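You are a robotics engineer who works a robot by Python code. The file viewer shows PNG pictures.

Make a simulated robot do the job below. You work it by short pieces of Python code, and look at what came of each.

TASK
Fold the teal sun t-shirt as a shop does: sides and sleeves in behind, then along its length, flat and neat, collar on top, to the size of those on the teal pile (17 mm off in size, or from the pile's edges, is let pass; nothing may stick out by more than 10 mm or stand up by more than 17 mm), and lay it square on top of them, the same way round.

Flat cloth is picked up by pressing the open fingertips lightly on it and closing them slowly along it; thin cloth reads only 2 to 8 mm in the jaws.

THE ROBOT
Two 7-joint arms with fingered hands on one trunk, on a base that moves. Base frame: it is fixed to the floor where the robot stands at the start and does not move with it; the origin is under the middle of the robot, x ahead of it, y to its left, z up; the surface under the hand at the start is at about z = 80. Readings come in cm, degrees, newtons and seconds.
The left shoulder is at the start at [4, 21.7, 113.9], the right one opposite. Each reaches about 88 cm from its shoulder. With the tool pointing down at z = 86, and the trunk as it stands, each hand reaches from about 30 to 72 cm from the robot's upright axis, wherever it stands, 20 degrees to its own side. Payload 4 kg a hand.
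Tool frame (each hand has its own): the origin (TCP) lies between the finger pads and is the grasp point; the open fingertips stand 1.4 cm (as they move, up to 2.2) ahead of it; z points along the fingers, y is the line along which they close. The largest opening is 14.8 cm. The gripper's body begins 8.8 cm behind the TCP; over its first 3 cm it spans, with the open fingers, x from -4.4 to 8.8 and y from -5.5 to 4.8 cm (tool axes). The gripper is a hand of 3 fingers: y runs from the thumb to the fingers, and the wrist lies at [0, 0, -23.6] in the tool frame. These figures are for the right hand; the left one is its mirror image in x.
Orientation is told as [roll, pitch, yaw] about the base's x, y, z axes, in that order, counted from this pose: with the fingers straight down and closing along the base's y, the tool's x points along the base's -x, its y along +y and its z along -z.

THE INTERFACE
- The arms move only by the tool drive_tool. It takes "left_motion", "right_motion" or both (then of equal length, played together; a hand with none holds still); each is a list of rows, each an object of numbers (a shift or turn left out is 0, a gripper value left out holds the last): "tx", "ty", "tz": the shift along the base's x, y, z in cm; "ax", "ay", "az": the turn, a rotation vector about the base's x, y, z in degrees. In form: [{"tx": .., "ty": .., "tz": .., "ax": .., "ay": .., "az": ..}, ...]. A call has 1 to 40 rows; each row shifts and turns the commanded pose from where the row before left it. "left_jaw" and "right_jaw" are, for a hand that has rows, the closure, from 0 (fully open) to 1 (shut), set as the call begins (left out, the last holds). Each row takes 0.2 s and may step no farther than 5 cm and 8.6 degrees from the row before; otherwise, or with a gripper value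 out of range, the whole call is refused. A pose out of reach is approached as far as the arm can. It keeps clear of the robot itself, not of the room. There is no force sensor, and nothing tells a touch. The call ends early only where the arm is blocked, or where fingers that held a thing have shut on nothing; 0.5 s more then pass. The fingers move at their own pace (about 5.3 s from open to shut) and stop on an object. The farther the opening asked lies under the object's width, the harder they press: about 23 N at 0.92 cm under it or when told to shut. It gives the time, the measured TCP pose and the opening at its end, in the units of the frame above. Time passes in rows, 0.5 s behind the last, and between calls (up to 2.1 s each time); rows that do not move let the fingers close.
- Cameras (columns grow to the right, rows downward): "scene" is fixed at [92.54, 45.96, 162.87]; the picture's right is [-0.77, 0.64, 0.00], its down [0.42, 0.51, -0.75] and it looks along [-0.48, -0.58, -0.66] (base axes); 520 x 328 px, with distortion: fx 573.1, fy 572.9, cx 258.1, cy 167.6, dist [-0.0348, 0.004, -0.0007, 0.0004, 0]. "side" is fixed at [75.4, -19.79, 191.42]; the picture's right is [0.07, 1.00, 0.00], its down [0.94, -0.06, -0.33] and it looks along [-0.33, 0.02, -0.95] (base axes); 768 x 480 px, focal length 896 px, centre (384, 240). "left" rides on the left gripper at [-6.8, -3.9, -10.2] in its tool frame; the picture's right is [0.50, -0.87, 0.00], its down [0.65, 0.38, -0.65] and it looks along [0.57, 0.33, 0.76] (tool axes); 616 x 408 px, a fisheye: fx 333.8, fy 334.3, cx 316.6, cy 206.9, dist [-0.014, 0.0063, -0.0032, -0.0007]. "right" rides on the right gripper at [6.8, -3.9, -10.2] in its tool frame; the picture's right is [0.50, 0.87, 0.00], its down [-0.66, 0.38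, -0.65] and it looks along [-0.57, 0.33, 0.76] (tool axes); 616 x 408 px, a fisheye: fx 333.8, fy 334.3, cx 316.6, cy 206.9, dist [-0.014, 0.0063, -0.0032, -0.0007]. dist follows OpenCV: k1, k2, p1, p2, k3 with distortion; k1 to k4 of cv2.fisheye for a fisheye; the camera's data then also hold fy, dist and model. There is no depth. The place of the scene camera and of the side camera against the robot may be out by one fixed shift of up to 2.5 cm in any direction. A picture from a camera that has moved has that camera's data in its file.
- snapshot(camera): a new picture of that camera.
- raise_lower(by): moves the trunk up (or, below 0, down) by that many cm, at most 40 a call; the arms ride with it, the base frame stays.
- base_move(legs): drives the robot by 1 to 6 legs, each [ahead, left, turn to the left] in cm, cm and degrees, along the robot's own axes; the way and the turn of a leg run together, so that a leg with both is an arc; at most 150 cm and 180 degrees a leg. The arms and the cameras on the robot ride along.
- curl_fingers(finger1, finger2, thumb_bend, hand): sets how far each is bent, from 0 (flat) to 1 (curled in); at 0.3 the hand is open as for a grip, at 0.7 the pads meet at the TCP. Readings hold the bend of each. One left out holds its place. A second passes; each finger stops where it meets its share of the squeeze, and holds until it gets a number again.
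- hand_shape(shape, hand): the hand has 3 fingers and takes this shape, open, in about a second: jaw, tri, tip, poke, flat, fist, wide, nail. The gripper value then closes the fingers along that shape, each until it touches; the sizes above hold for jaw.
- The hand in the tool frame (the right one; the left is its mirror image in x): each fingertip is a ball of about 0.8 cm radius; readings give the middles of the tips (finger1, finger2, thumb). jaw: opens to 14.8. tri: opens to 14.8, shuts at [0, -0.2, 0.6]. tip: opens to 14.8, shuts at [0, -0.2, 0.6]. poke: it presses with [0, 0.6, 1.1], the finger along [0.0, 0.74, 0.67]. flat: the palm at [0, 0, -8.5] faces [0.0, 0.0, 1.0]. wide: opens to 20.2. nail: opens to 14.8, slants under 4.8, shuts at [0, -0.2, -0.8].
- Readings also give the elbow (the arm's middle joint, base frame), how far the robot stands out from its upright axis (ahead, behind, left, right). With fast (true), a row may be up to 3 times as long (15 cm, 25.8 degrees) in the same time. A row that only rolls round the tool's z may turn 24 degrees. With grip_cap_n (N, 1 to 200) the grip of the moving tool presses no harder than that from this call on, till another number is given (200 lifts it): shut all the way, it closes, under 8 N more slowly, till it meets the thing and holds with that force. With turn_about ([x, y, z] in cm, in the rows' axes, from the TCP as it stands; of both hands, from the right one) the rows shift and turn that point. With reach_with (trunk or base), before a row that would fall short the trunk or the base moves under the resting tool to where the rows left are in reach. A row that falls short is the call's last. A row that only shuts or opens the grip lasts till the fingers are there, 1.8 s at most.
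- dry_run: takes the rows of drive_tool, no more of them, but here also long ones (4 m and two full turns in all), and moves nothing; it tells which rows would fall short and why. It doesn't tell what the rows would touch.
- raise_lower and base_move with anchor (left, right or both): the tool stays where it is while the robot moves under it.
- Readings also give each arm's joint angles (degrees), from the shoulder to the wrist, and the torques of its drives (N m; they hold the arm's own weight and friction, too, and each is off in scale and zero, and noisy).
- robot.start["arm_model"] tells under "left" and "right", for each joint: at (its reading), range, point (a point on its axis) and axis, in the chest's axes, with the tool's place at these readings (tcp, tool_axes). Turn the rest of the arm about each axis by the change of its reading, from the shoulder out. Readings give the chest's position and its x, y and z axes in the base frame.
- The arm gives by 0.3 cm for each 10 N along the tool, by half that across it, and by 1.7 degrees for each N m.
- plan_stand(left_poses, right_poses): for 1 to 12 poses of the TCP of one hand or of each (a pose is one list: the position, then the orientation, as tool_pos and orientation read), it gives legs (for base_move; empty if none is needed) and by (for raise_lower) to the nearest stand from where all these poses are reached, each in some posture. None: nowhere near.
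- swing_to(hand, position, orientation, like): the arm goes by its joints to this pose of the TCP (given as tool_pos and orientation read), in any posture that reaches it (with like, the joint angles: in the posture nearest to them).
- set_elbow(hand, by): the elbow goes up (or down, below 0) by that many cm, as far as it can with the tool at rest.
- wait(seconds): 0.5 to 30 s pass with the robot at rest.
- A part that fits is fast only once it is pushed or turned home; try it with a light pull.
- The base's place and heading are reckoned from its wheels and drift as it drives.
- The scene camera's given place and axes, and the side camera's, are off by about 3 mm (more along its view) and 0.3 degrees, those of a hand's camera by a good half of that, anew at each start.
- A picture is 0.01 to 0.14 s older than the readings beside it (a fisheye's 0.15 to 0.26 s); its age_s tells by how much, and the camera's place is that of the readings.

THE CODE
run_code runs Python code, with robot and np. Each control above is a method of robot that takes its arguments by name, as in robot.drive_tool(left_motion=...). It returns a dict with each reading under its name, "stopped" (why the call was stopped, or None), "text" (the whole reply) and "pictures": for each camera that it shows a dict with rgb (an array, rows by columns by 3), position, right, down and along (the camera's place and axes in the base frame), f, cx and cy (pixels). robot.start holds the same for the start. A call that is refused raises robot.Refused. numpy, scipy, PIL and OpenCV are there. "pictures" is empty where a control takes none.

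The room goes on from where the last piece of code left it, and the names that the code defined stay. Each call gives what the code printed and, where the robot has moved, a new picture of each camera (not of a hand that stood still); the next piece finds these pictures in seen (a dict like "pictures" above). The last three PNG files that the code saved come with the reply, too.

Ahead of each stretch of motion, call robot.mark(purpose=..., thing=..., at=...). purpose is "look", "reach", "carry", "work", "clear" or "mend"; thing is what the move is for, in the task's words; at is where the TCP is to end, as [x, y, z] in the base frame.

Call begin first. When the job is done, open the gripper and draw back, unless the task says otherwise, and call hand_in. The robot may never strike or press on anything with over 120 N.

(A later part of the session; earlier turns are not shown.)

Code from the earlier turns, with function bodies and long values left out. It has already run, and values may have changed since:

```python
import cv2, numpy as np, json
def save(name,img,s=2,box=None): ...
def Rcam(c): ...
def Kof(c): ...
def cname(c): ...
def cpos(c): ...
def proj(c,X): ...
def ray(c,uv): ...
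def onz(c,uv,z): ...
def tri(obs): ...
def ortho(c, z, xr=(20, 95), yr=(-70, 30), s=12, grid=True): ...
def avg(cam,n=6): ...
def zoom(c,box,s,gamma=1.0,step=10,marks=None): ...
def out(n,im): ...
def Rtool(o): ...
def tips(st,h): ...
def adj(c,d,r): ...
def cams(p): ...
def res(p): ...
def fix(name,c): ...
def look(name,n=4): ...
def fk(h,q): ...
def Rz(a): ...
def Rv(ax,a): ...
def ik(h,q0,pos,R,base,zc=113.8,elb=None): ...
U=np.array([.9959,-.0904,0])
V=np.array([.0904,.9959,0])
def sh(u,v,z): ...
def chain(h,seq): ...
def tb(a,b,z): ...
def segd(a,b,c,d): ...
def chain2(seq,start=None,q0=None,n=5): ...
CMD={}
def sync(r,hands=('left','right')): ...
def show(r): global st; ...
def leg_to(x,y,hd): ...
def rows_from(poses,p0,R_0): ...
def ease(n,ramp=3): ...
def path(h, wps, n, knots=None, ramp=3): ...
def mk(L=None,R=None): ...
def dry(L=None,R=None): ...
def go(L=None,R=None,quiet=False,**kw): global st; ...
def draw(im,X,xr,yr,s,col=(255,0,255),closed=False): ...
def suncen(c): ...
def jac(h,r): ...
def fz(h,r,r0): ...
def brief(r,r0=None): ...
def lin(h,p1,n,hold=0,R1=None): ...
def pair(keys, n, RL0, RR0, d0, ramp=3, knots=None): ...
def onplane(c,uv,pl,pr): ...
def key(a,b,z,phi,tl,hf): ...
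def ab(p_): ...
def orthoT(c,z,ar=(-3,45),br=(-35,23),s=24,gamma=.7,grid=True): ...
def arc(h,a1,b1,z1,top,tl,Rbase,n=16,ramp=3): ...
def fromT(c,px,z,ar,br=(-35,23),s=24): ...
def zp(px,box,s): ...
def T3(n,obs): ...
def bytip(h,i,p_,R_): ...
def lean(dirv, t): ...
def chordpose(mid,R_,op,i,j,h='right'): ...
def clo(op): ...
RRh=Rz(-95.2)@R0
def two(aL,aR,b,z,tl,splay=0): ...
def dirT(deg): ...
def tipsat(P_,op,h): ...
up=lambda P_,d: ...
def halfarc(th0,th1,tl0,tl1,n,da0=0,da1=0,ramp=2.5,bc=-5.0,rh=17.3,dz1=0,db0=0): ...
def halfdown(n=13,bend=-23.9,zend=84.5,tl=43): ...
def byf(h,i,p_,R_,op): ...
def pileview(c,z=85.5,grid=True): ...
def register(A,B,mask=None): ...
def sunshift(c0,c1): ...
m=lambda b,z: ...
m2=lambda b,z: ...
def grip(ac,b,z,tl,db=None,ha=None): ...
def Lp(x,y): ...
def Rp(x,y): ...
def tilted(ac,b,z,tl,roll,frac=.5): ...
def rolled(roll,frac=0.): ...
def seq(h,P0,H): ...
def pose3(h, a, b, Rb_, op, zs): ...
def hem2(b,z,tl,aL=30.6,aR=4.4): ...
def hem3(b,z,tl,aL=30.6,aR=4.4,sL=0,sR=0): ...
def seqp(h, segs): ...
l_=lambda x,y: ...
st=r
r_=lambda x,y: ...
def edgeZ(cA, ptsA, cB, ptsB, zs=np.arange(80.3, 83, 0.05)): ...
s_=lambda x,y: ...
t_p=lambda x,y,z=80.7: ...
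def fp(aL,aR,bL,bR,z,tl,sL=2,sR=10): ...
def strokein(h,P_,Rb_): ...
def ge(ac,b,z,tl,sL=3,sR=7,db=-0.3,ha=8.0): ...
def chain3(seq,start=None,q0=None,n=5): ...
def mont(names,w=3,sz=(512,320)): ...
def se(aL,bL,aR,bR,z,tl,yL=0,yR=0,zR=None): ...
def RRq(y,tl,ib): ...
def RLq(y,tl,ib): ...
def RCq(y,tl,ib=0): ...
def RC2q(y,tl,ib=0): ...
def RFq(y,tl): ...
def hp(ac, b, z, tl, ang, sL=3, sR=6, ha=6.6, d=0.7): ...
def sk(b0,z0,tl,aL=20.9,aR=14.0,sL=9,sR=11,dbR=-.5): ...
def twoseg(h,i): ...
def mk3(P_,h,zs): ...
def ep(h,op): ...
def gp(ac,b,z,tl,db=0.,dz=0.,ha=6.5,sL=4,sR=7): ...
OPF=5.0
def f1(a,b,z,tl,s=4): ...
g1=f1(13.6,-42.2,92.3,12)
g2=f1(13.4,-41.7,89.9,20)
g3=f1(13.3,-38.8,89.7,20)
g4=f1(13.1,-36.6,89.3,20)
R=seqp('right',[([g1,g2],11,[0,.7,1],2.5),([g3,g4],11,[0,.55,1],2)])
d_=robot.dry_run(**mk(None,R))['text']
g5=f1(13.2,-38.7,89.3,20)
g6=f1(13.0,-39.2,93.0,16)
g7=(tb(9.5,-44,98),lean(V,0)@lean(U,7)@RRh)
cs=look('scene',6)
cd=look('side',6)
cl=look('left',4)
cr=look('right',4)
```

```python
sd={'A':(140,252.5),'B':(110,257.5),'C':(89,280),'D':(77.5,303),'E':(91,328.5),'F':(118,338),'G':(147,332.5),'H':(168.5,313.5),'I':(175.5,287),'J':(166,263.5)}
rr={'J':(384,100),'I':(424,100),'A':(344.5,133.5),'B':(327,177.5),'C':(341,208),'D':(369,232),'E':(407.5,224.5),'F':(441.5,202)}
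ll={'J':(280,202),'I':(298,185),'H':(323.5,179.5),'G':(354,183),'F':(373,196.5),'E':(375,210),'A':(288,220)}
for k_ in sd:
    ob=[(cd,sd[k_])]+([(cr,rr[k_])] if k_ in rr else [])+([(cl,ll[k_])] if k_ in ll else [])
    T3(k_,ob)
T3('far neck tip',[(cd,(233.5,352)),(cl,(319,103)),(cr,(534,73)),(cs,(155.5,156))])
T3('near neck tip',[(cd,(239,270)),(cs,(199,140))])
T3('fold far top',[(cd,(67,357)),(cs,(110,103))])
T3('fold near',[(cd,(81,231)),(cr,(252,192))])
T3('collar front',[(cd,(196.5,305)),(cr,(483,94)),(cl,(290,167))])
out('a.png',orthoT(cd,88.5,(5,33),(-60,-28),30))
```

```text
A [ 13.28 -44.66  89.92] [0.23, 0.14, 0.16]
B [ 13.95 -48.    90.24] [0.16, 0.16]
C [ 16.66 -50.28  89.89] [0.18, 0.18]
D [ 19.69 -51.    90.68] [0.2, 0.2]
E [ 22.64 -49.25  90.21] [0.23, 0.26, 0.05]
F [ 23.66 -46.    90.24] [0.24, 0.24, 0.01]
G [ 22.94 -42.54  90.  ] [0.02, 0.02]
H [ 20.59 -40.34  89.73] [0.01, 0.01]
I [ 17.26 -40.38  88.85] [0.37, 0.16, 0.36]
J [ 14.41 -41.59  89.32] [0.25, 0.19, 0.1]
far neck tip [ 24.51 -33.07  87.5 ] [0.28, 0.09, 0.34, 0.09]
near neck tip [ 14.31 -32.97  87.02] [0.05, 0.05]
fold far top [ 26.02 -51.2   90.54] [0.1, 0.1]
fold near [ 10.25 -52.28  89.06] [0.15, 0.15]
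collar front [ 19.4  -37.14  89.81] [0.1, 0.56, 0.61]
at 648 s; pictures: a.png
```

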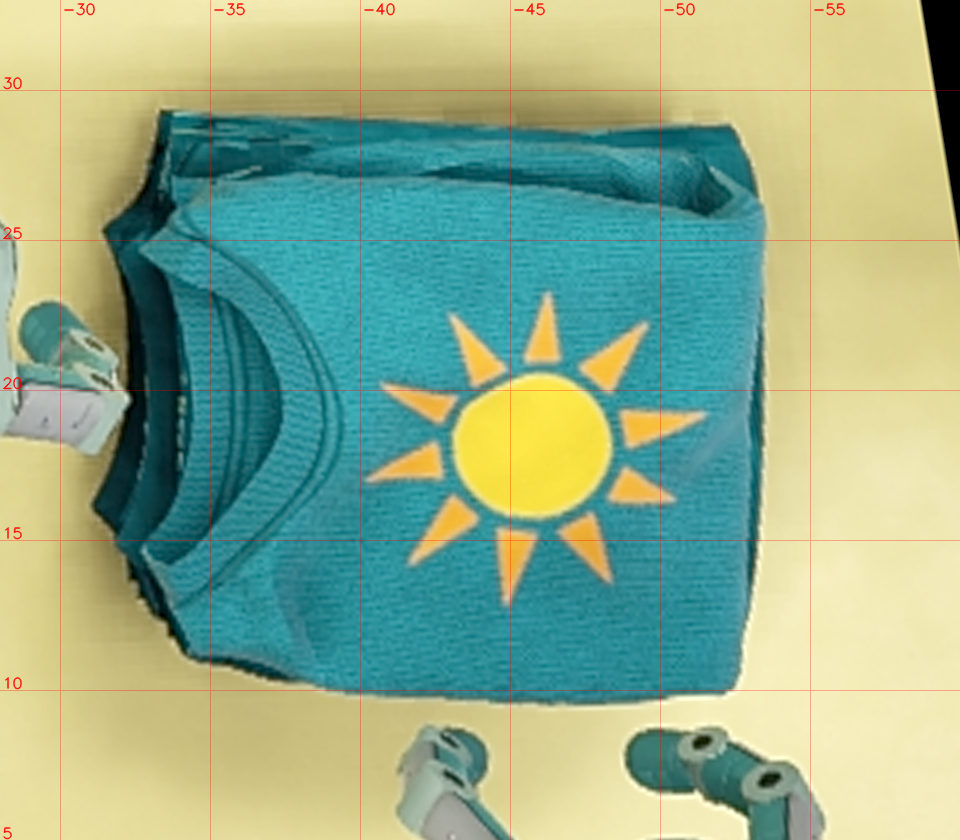

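```python
RRp=Rz(30)@RRh; OPP=11.0
def pp(a,b,zs,op=OPP): return pose3('right',a,b,RRp,op,zs)
p1=pp(18.4,-46.3,[92.0,92.6,92.6]); p2=pp(18.4,-46.5,[88.3,88.5,88.5])
print(tipsat(p2,OPP,'right'))
R=path('right',[p1,p2],18,[0,.68,1],3)
d_=robot.dry_run(**mk(None,R))['text']; print(d_[:300])
if d_.startswith('every'):
    robot.mark(purpose='work',thing='teal sun t-shirt: pat the fold flat',at=p2[0].round(1).tolist())
    r=go(None,R,right_jaw=clo(OPP))
    print(np.array([ab(t) for t in tips(st,'right')]))
    cs=look('scene',4); cd=look('side',4); cl=look('left',4); cr=look('right',4)
    out('c.png',zoom(cl,(190,40,440,260),4.4,.6,20))
    out('a.png',zoom(cd,(40,210,270,400),5,.65,10))
    out('b.png',zoom(cs,(90,70,230,195),8,.65,10))
```

```text
[[ 18.4  -40.2   88.3 ]
 [ 23.85 -49.65  88.5 ]
 [ 12.94 -49.65  88.5 ]]
every row is in reach
right fingertips at the last pose, as now bent (base frame): [[43.8, -44.4, 88.4], [46.2, -49.7, 88.5], [40.4, -49.2, 88.5]]
t 652.0 stopped None base [-4.01, -30.22, -15.1] chest z 114.38
  left [53.92, -27.12, 101.01] [3.7, 20.1, 84.9] cmd [ 53.98 -27.34 101.  ] open 5.03 bend [0.56, 0.56, 0.57]
    q [100.7, 41.2, -90.9, 86.3, -98.3, 98.6, 24.4] tq [10.57, -1.96, 11.13, -1.08, 0.41, -0.01, -0.21] elb [39.4, 3.4, 119.9]
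    tips [[-3.0, 1.74, 0.54], [2.91, 1.67, 0.49], [-0.03, -3.29, 0.58]] z [ 99.58 101.65 100.26]
  right [43.38, -47.78, 89.16] [-0.8, -1.3, -65.2] cmd [ 43.47 -47.96  89.03] open 10.99 bend [0.4, 0.4, 0.41]
    q [108.4, 13.3, -120.5, 94.1, -94.7, 76.8, -169.4] tq [15.55, 1.0, 4.91, -0.39, 0.13, 0.02, -0.23] elb [26.5, -66.7, 124.4]
    tips [[5.4, 3.21, 0.59], [-5.42, 3.24, 0.61], [-0.01, -6.26, 0.59]] z [88.4  88.63 88.66]
[[ 18.37 -40.05  88.4 ]
 [ 23.81 -49.41  88.63]
 [ 12.87 -49.47  88.66]]
at 652 s; pictures: scene, right, side, c.png, a.png, b.png
```

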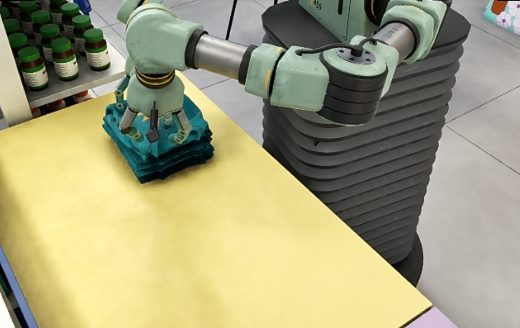

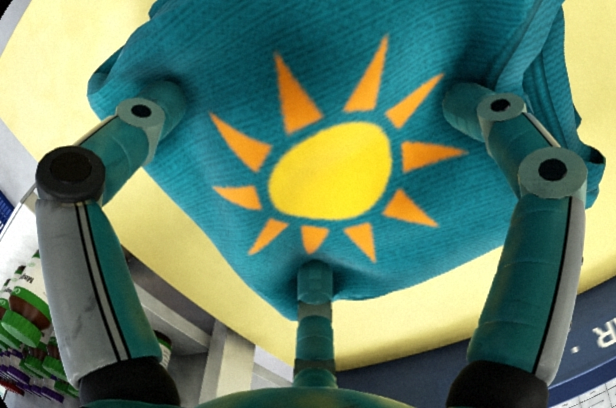

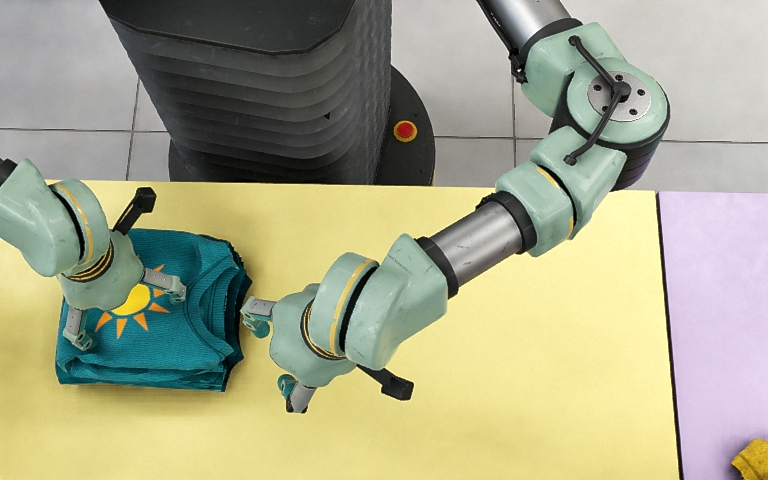

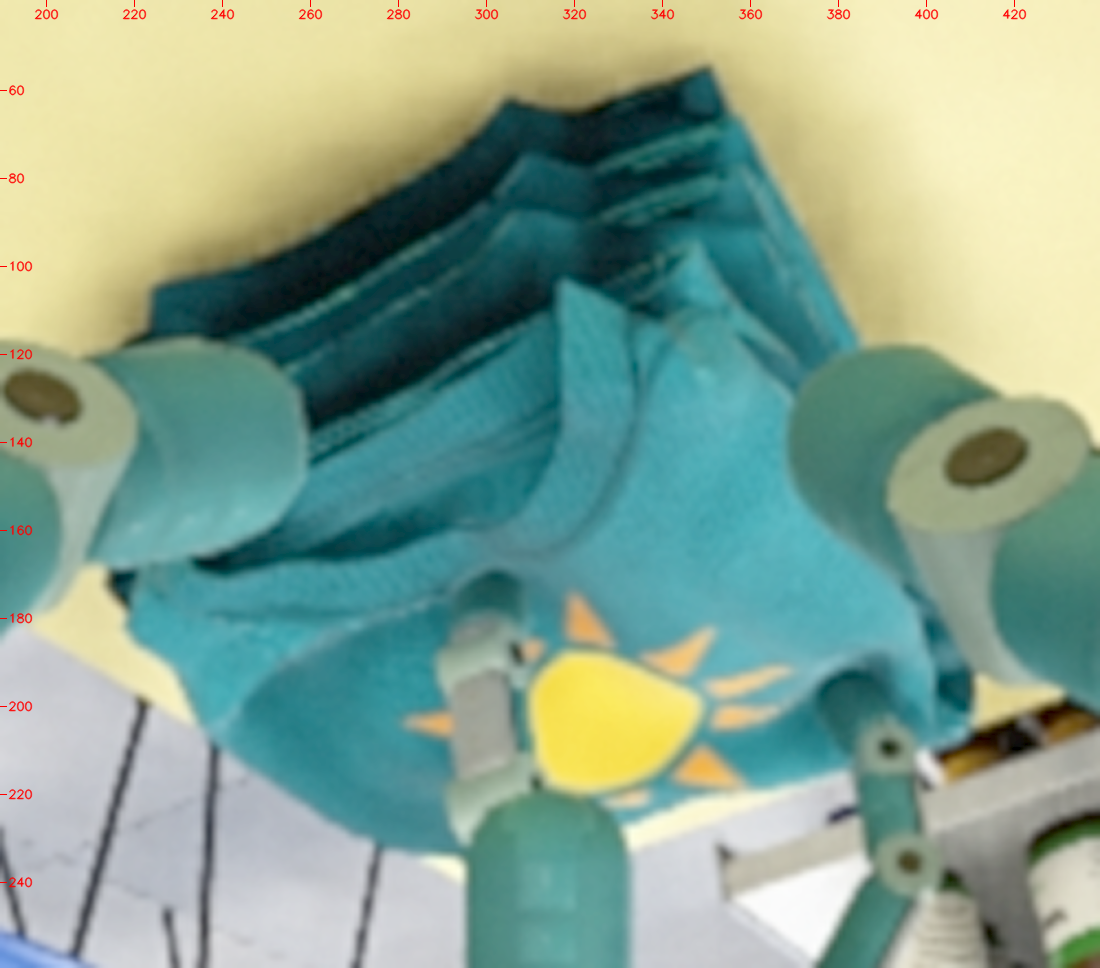

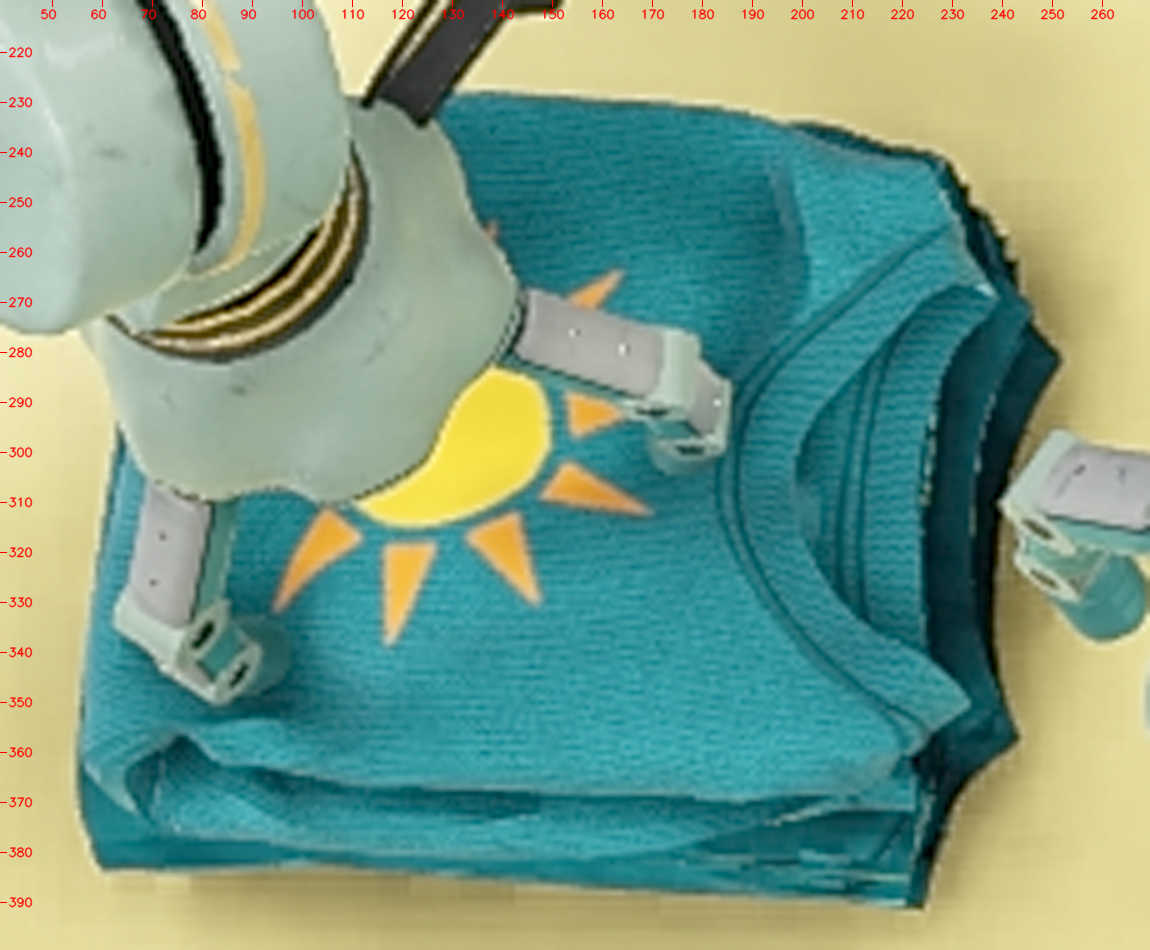

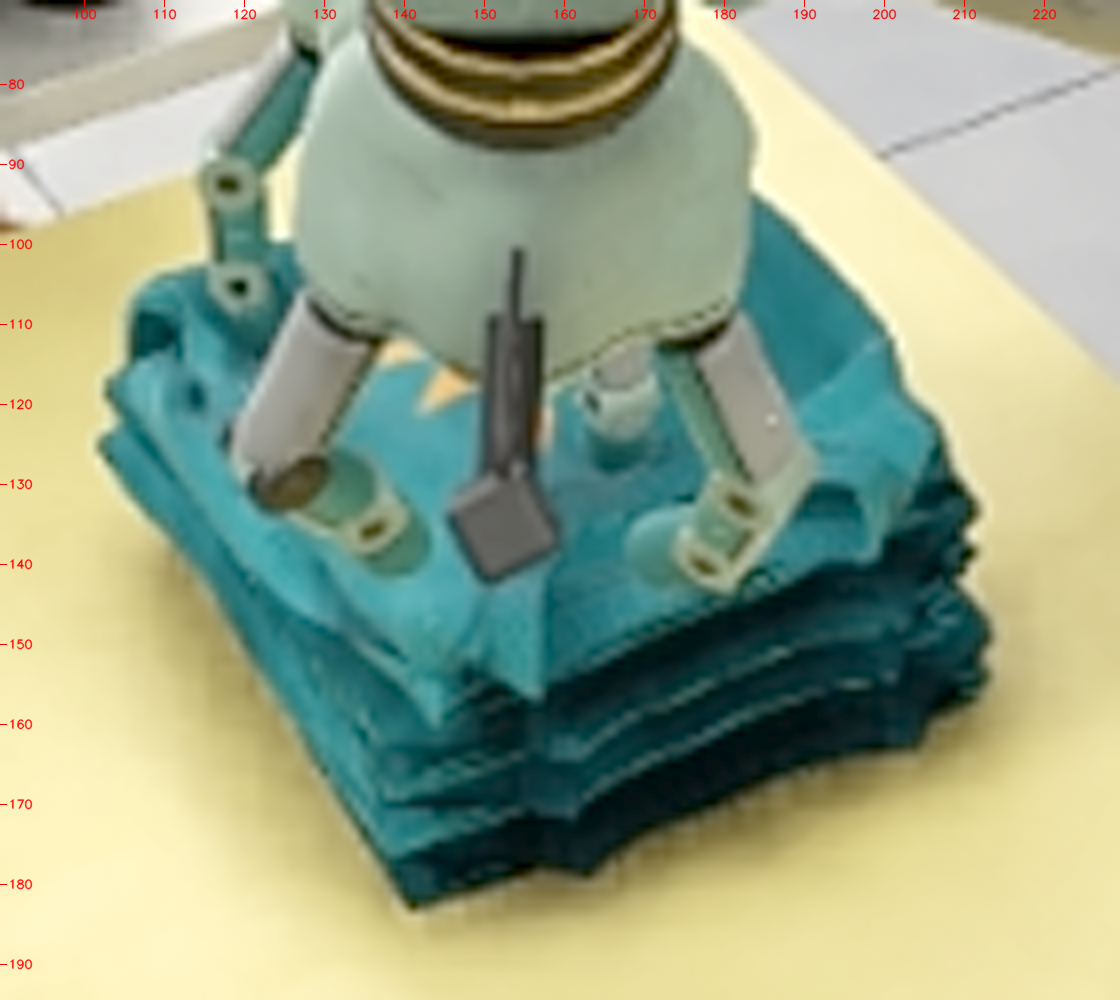

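```python
cd_prev=cd
p3=pp(18.4,-46.5,[87.7,87.9,87.9]); p4=pp(18.55,-47.8,[87.7,87.9,87.9])
R=seqp('right',[([p3],3,None,1),([p4],6,None,2)])
d_=robot.dry_run(**mk(None,R))['text']; print(d_[:300])
if d_.startswith('every'):
    robot.mark(purpose='work',thing='teal sun t-shirt: square it on the pile',at=p4[0].round(1).tolist())
    r=go(None,R)
    print(np.array([ab(t) for t in tips(st,'right')]))
    cs=look('scene',4); cd=look('side',4); cl=look('left',4); cr=look('right',4)
    out('c.png',zoom(cl,(190,40,440,260),4.4,.6,20))
    out('a.png',zoom(cd,(40,210,270,400),5,.65,10))
    out('b.png',zoom(cs,(90,70,230,195),8,.65,10))
```

```text
every row is in reach
right fingertips at the last pose, as now bent (base frame): [[44.1, -42.8, 87.7], [48.6, -52.6, 87.9], [37.7, -51.7, 87.9]]
t 654.5 stopped None base [-4.01, -30.21, -15.1] chest z 114.38
  left [53.92, -27.11, 101.01] [3.7, 20.1, 84.9] cmd [ 53.98 -27.34 101.  ] open 5.03 bend [0.56, 0.56, 0.57]
    q [100.7, 41.1, -90.9, 86.2, -98.3, 98.6, 24.4] tq [10.75, -1.54, 11.08, -1.0, 0.45, -0.02, -0.19] elb [39.4, 3.3, 119.9]
    tips [[-3.0, 1.74, 0.54], [2.91, 1.67, 0.49], [-0.03, -3.29, 0.58]] z [ 99.58 101.65 100.26]
  right [43.49, -48.94, 88.63] [-0.4, -1.1, -65.0] cmd [ 43.5  -49.27  88.43] open 10.96 bend [0.4, 0.41, 0.4]
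    q [107.9, 14.9, -121.0, 94.2, -95.2, 76.0, -170.4] tq [14.79, 1.79, 3.12, -0.58, -0.17, 0.41, -0.16] elb [26.2, -67.6, 124.0]
    tips [[5.52, 3.23, 0.55], [-5.35, 3.08, 0.58], [-0.01, -6.32, 0.54]] z [87.95 88.13 88.13]
[[ 18.53 -41.08  87.95]
 [ 23.86 -50.55  88.13]
 [ 13.05 -50.66  88.13]]
at 656 s; pictures: scene, right, side, c.png, a.png, b.png
```

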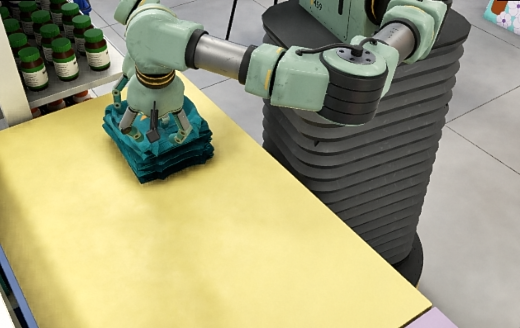

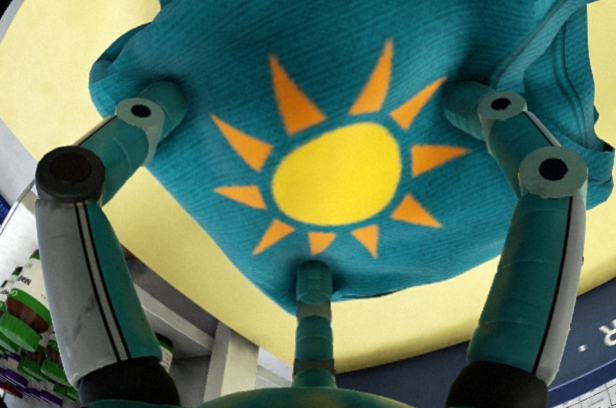

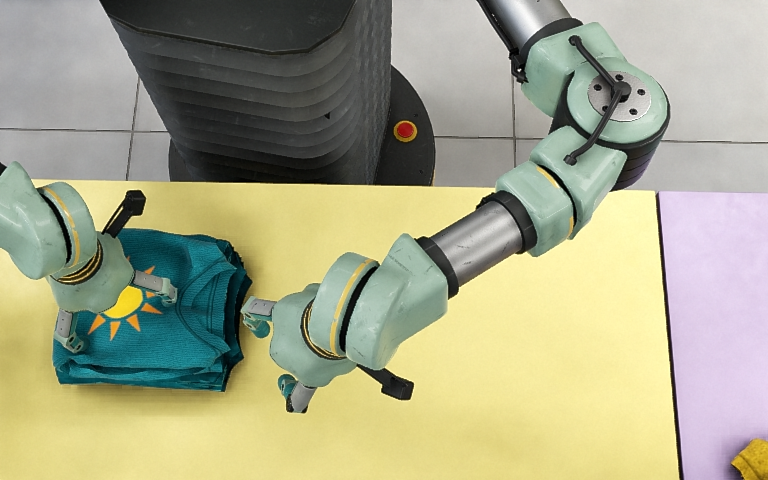

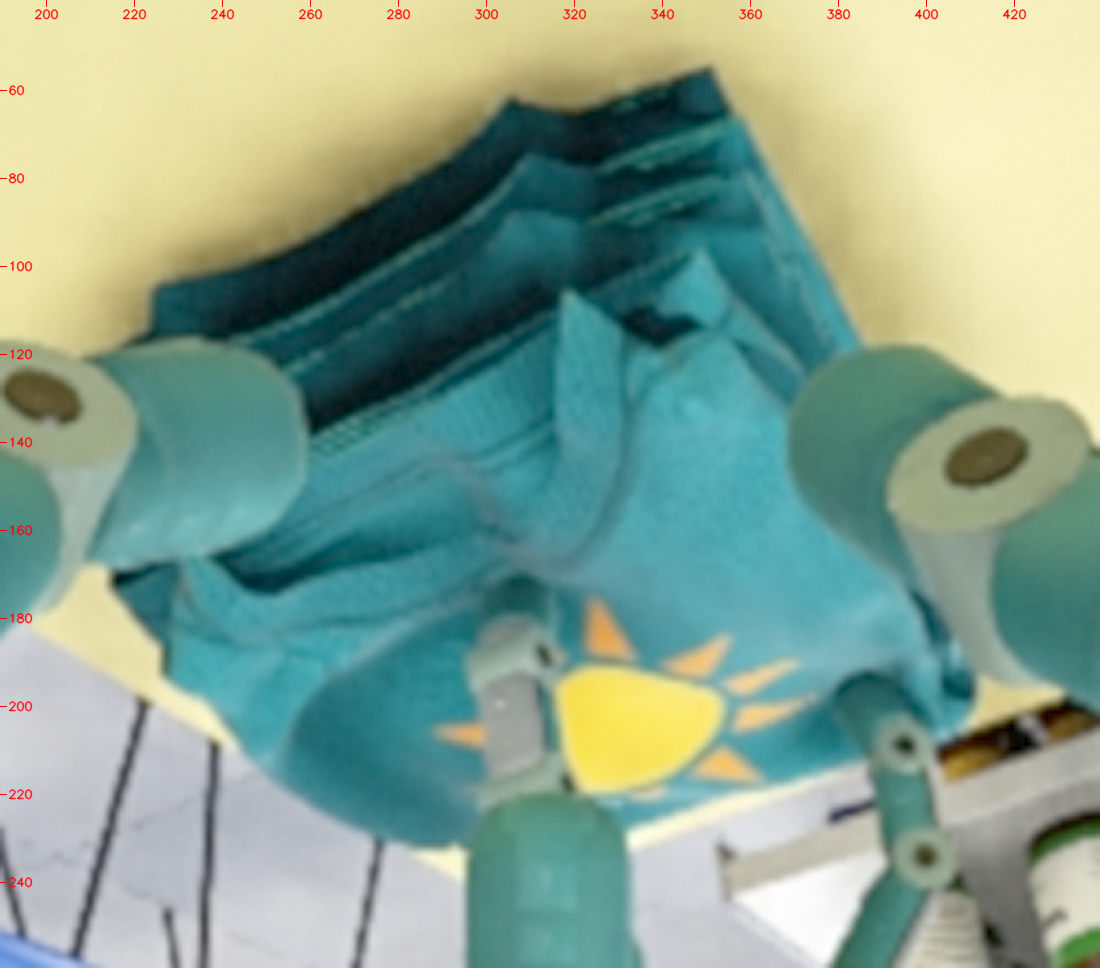

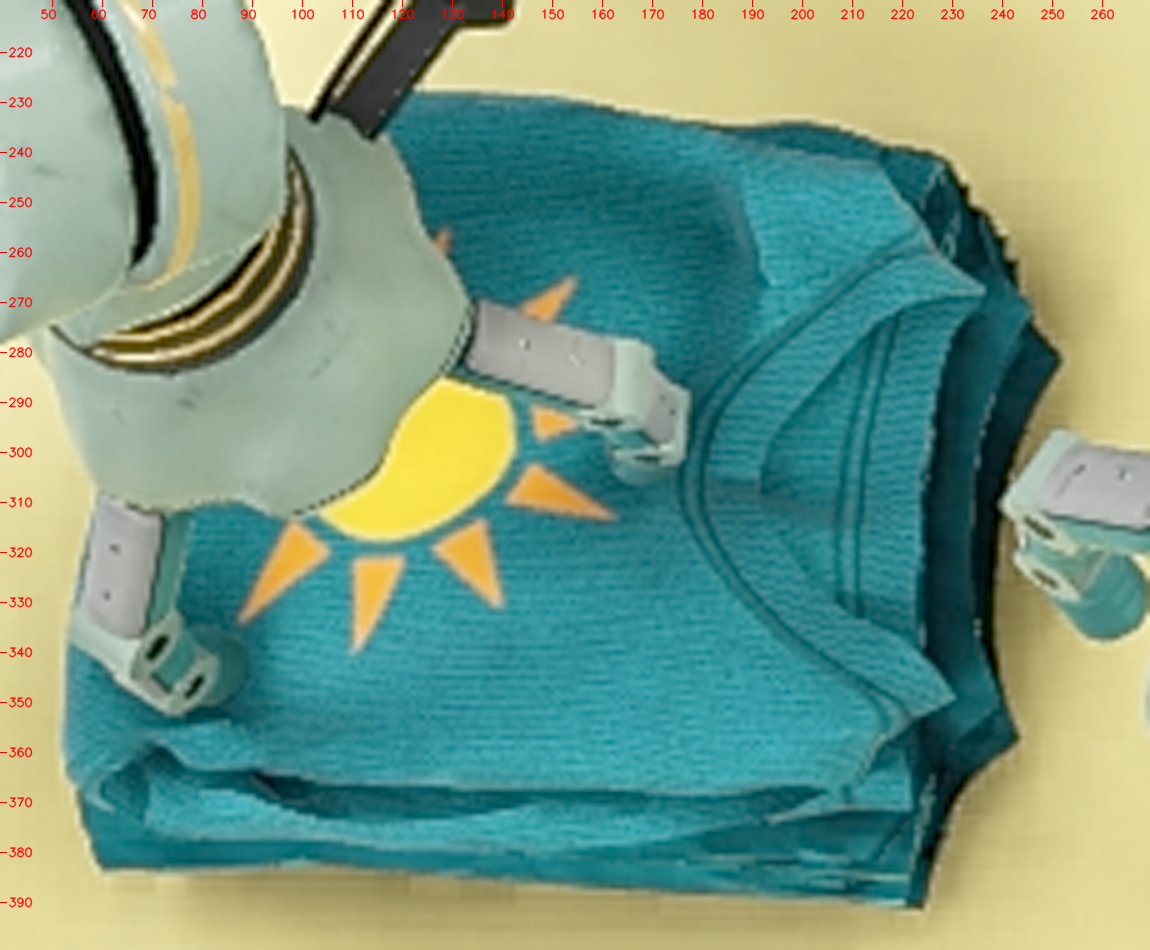

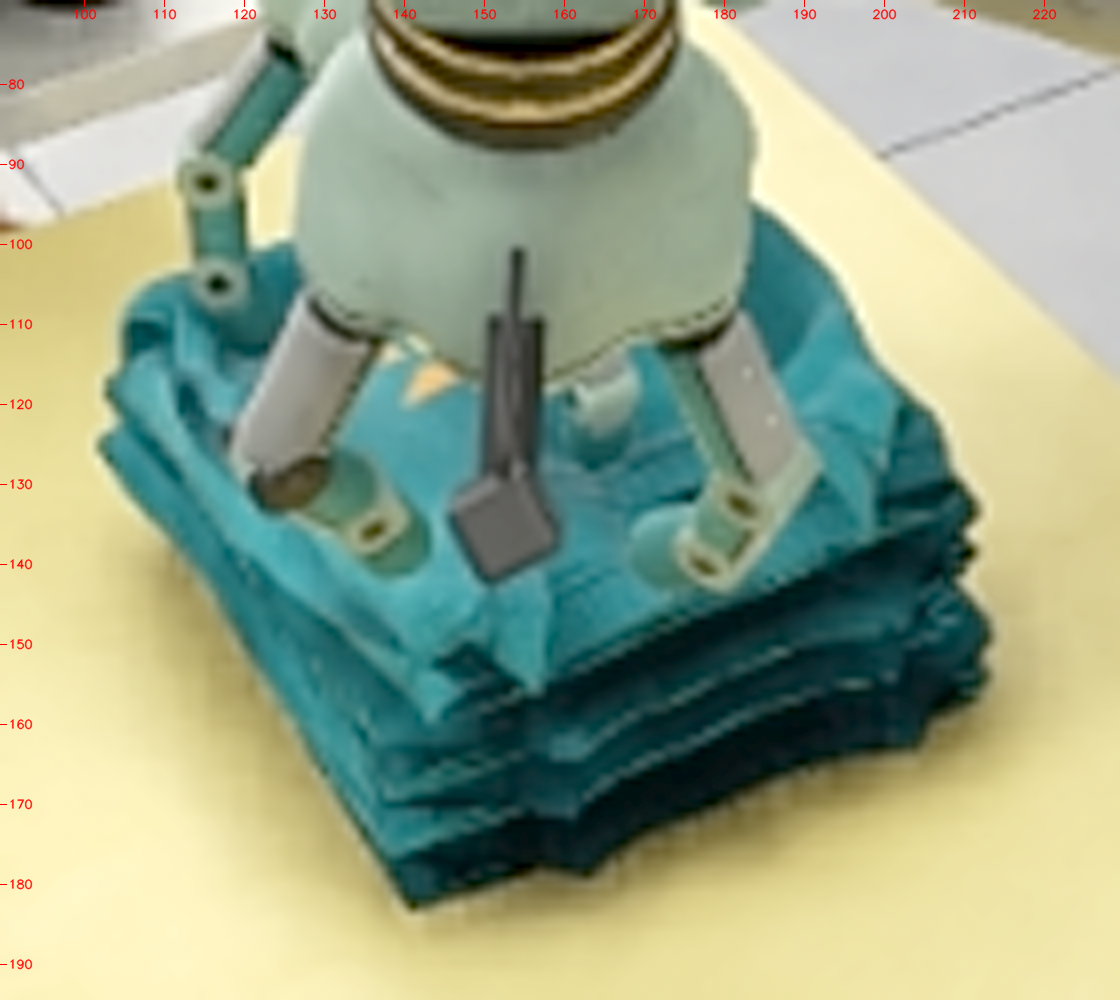

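```python
T3('top shirt near tip',[(cd,(246,272)),(cr if False else cs,(203.5,149))])
T3('top shirt far tip',[(cd,(239.5,351)),(cl,(306,87.5)),(cs,(158,164.5))])
T3('mid shirt far tip',[(cl,(310,74.5)),(cs,(161,171.5))])
T3('bottom far tip',[(cd,(243.5,357.5)),(cl,(305.5,62)),(cs,(163,179))])
T3('bottom far corner',[(cd,(224,391)),(cl,(351,54.5)),(cs,(141.5,183))])
for z in (84,84.5,85,85.5): print(z,'fold mid',ab(onz(cd,(62,305),z)).round(2),'near tip',ab(onz(cd,(246,272),z)).round(2),'far tip',ab(onz(cd,(239.5,351),z)).round(2))
T3('my far tip',[(cd,(230.5,349.5)),(cl,(318.5,105.5)),(cs,(157,155.5))])
T3('my near tip',[(cd,(236,268)),(cl,(232,166)),(cs,(198,137))])
T3('hem far',[(cd,(222,371)),(cl,(349,96)),(cs,(144,160))])
for z in (87,87.5,88,88.5): print(z,ab(onz(cd,(52.5,355),z)).round(2))
```

```text
top shirt near tip [ 13.75 -32.48  84.6 ] [0.02, 0.02]
top shirt far tip [ 24.06 -32.44  85.56] [0.08, 0.29, 0.37]
mid shirt far tip [ 23.65 -33.76  82.21] [0.14, 0.14]
bottom far tip [ 23.88 -32.64  81.22] [0.07, 0.23, 0.18]
bottom far corner [ 27.94 -34.83  80.51] [0.06, 0.21, 0.2]
84 fold mid [ 18.35 -55.07  84.  ] near tip [ 13.6  -32.58  84.  ] far tip [ 23.66 -32.67  84.  ]
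84.5 fold mid [ 18.48 -54.89  84.5 ] near tip [ 13.75 -32.5   84.5 ] far tip [ 23.76 -32.58  84.5 ]
85 fold mid [ 18.61 -54.7   85.  ] near tip [ 13.9  -32.42  85.  ] far tip [ 23.86 -32.5   85.  ]
85.5 fold mid [ 18.73 -54.51  85.5 ] near tip [ 14.05 -32.34  85.5 ] far tip [ 23.97 -32.42  85.5 ]
my far tip [ 24.19 -33.2   87.4 ] [0.03, 0.16, 0.15]
my near tip [ 14.54 -33.16  88.55] [0.11, 0.67, 0.61]
hem far [ 26.71 -34.1   86.88] [0.04, 0.21, 0.18]
87 [ 25.23 -54.24  87.  ]
87.5 [ 25.32 -54.05  87.5 ]
88 [ 25.42 -53.86  88.  ]
88.5 [ 25.52 -53.67  88.5 ]
at 656 s; pictures: none, as the robot has not moved
```

```python
RRq2=Rz(30)@RRh; OPG=3.0
l1=pp(18.55,-47.8,[92.0,92.2,92.2])
hf=pose3('right',18.8,-53.6,RRq2,OPG,[93.0,92.2,92.2])
print(tipsat(hf,OPG,'right'))
R=path('right',[l1,hf],17,[0,.35,1],2.5)
d_=robot.dry_run(**mk(None,R))['text']; print(d_[:400])
chain3([('pin',CMD['left'],pose3('right',18.8,-53.4,RRq2,OPG,[87.9,87.0,87.0]),(-4.01,-30.2,-15.1,114.4)),('pull',CMD['left'],pose3('right',18.8,-55.4,RRq2,OPG,[88.9,88.0,88.0]),(-4.01,-30.2,-15.1,114.4))])
RRq3=Rz(-30)@RRh
chain3([('pin',CMD['left'],pose3('right',18.8,-52.4,RRq3,OPG,[87.9,87.0,87.9]),(-4.01,-30.2,-15.1,114.4))])
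```

```text
[[ 18.8  -51.36  93.  ]
 [ 20.79 -54.72  92.2 ]
 [ 16.81 -54.72  92.2 ]]
right hand would fall short: row 13, 15 (row 13: joint 7 at its end (1 is at the shoulder); short by 0.8 cm and 2.0 degrees; another posture of the arm reaches the last pose; with reach_with the robot looks for a place from which the rows are in reach)
right fingertips at the last pose, as now bent (base frame): [[43.7, -48.9, 93.9], [48.3, -58.5, 91.8], [37.5, -57.4, 91.7]]
pin    | l q[ 109.   39. -107.   83.  -85.   89.   22.] e0.0 elb[  9.   3. 124.] r52 | r q[ 106.   30. -123.  101.  -90.   59. -172.] e1.8 elb[ -2. -76. 122.] r46 gap 37
pull   | l q[ 111.   38. -110.   83.  -82.   87.   22.] e0.0 elb[  9.   3. 124.] r52 | r q[ 108.   32. -124.  102.  -90.   59. -172.] e2.2 elb[ -3. -78. 123.] r46 gap 38
pin    | l q[ 109.   39. -107.   83.  -85.   89.   22.] e0.0 elb[  9.   3. 124.] r52 | r q[ 100.   31. -113.   92.  -90.   72. -126.] e0.0 elb[ -1. -77. 119.] r49 gap 36
at 656 s; pictures: scene, side
```

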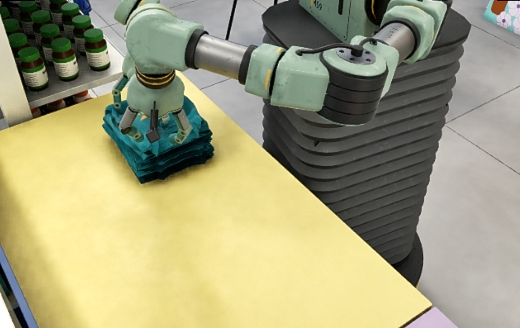

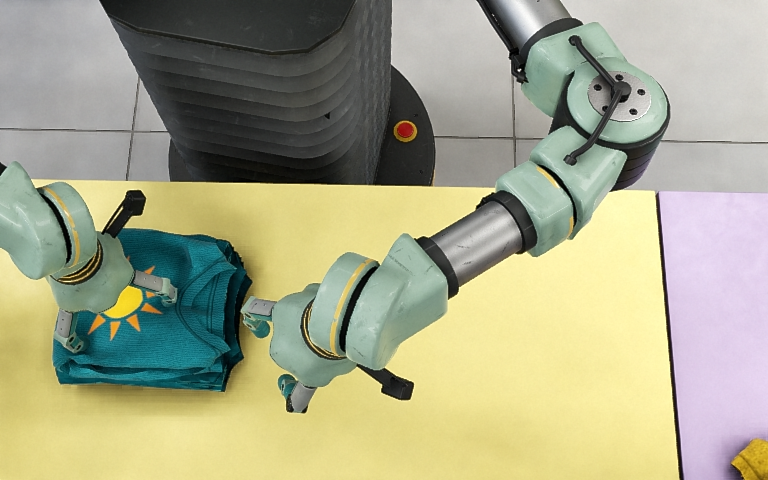

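```python
RRq2=Rz(-90)@RRh
hf=pose3('right',18.8,-53.6,RRq2,OPG,[92.4,92.4,93.1])
print(tipsat(hf,OPG,'right'))
l1=pp(18.55,-47.8,[92.0,92.2,92.2])
R=path('right',[l1,hf],25,[0,.16,1],2.5)
d_=robot.dry_run(**mk(None,R))['text']; print(d_[:400])
if d_.startswith('every'):
    robot.mark(purpose='reach',thing='teal sun t-shirt: its fold',at=hf[0].round(1).tolist())
    r=go(None,R[:5],quiet=True)
    r=go(None,R[5:],right_jaw=clo(OPG))
    cs=look('scene',4); cd=look('side',4); cl=look('left',4); cr=look('right',4)
    out('c.png',zoom(cr,(120,0,616,330),2.2,.6,20))
    out('a.png',zoom(cd,(10,210,270,400),4.4,.65,10))
    out('b.png',zoom(cs,(90,60,230,195),7.5,.65,10))
```

```text
[[ 20.79 -54.73  92.4 ]
 [ 16.81 -54.73  92.4 ]
 [ 18.8  -51.35  93.1 ]]
right hand would fall short: row 3, 4 (row 3: joint 7 at its end (1 is at the shoulder); short by 0.6 cm and 0.0 degrees; another posture of the arm reaches the last pose; with reach_with the robot looks for a place from which the rows are in reach)
right fingertips at the last pose, as now bent (base frame): [[48.3, -58.4, 92.0], [37.4, -57.4, 92.0], [43.8, -48.8, 93.9]]
at 656 s; pictures: scene, side
```

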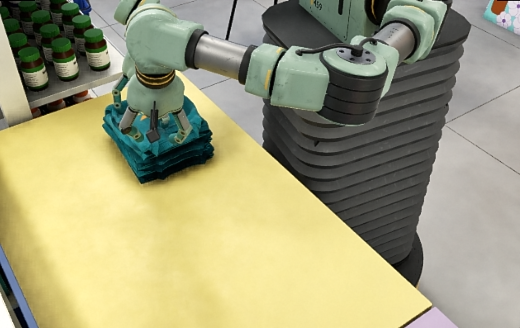

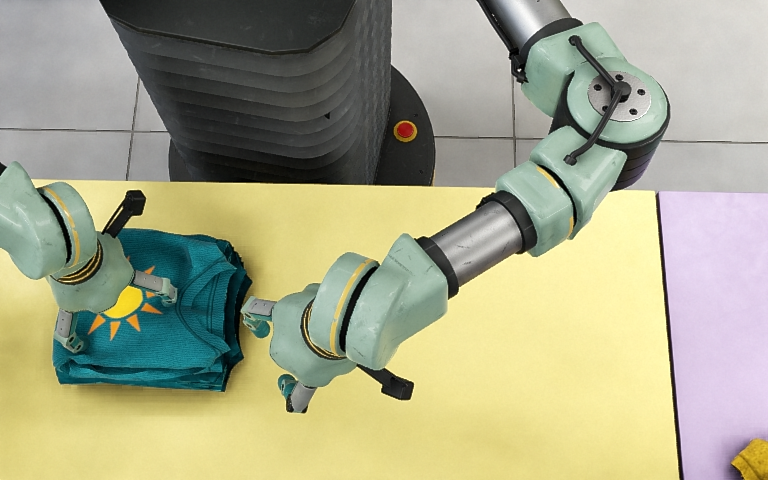

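```python
l1=pose3('right',18.55,-47.8,Rz(25)@RRh,OPP,[92.0,92.2,92.2])
R=path('right',[l1,hf],25,[0,.16,1],2.5)
d_=robot.dry_run(**mk(None,R))['text']; print(d_[:400])
if d_.startswith('every'):
    robot.mark(purpose='reach',thing='teal sun t-shirt: its fold',at=hf[0].round(1).tolist())
    r=go(None,R[:5],quiet=True)
    r=go(None,R[5:],right_jaw=clo(OPG))
    cs=look('scene',4); cd=look('side',4); cl=look('left',4); cr=look('right',4)
    out('c.png',zoom(cr,(120,0,616,330),2.2,.6,20))
    out('a.png',zoom(cd,(10,210,270,400),4.4,.65,10))
    out('b.png',zoom(cs,(90,60,230,195),7.5,.65,10))
```

```text
every row is in reach
right fingertips at the last pose, as now bent (base frame): [[48.3, -58.4, 92.0], [37.4, -57.4, 92.0], [43.8, -48.8, 93.9]]
t 662.7 stopped None base [-4.01, -30.22, -15.1] chest z 114.4
  left [53.91, -27.19, 101.01] [3.7, 20.0, 84.9] cmd [ 53.98 -27.34 101.  ] open 5.03 bend [0.56, 0.56, 0.57]
    q [100.7, 41.2, -90.9, 86.3, -98.3, 98.5, 24.4] tq [10.68, -1.61, 11.24, -0.97, 0.44, -0.01, -0.19] elb [39.4, 3.4, 119.9]
    tips [[-3.0, 1.74, 0.54], [2.91, 1.67, 0.49], [-0.03, -3.29, 0.58]] z [ 99.58 101.65 100.26]
  right [43.17, -55.06, 93.25] [-11.5, -0.1, 174.8] cmd [ 43.22 -55.2   93.22] open 2.94 bend [0.62, 0.62, 0.62]
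    q [110.0, 30.1, -117.8, 94.8, -86.0, 75.0, -66.3] tq [16.14, -1.45, 6.0, -1.11, 0.26, -0.16, -0.24] elb [20.7, -75.6, 124.5]
    tips [[2.02, 1.05, 0.61], [-1.99, 1.1, 0.66], [-0.02, -2.24, 0.58]] z [92.44 92.39 93.13]
at 663 s; pictures: scene, right, side, c.png, a.png, b.png
```

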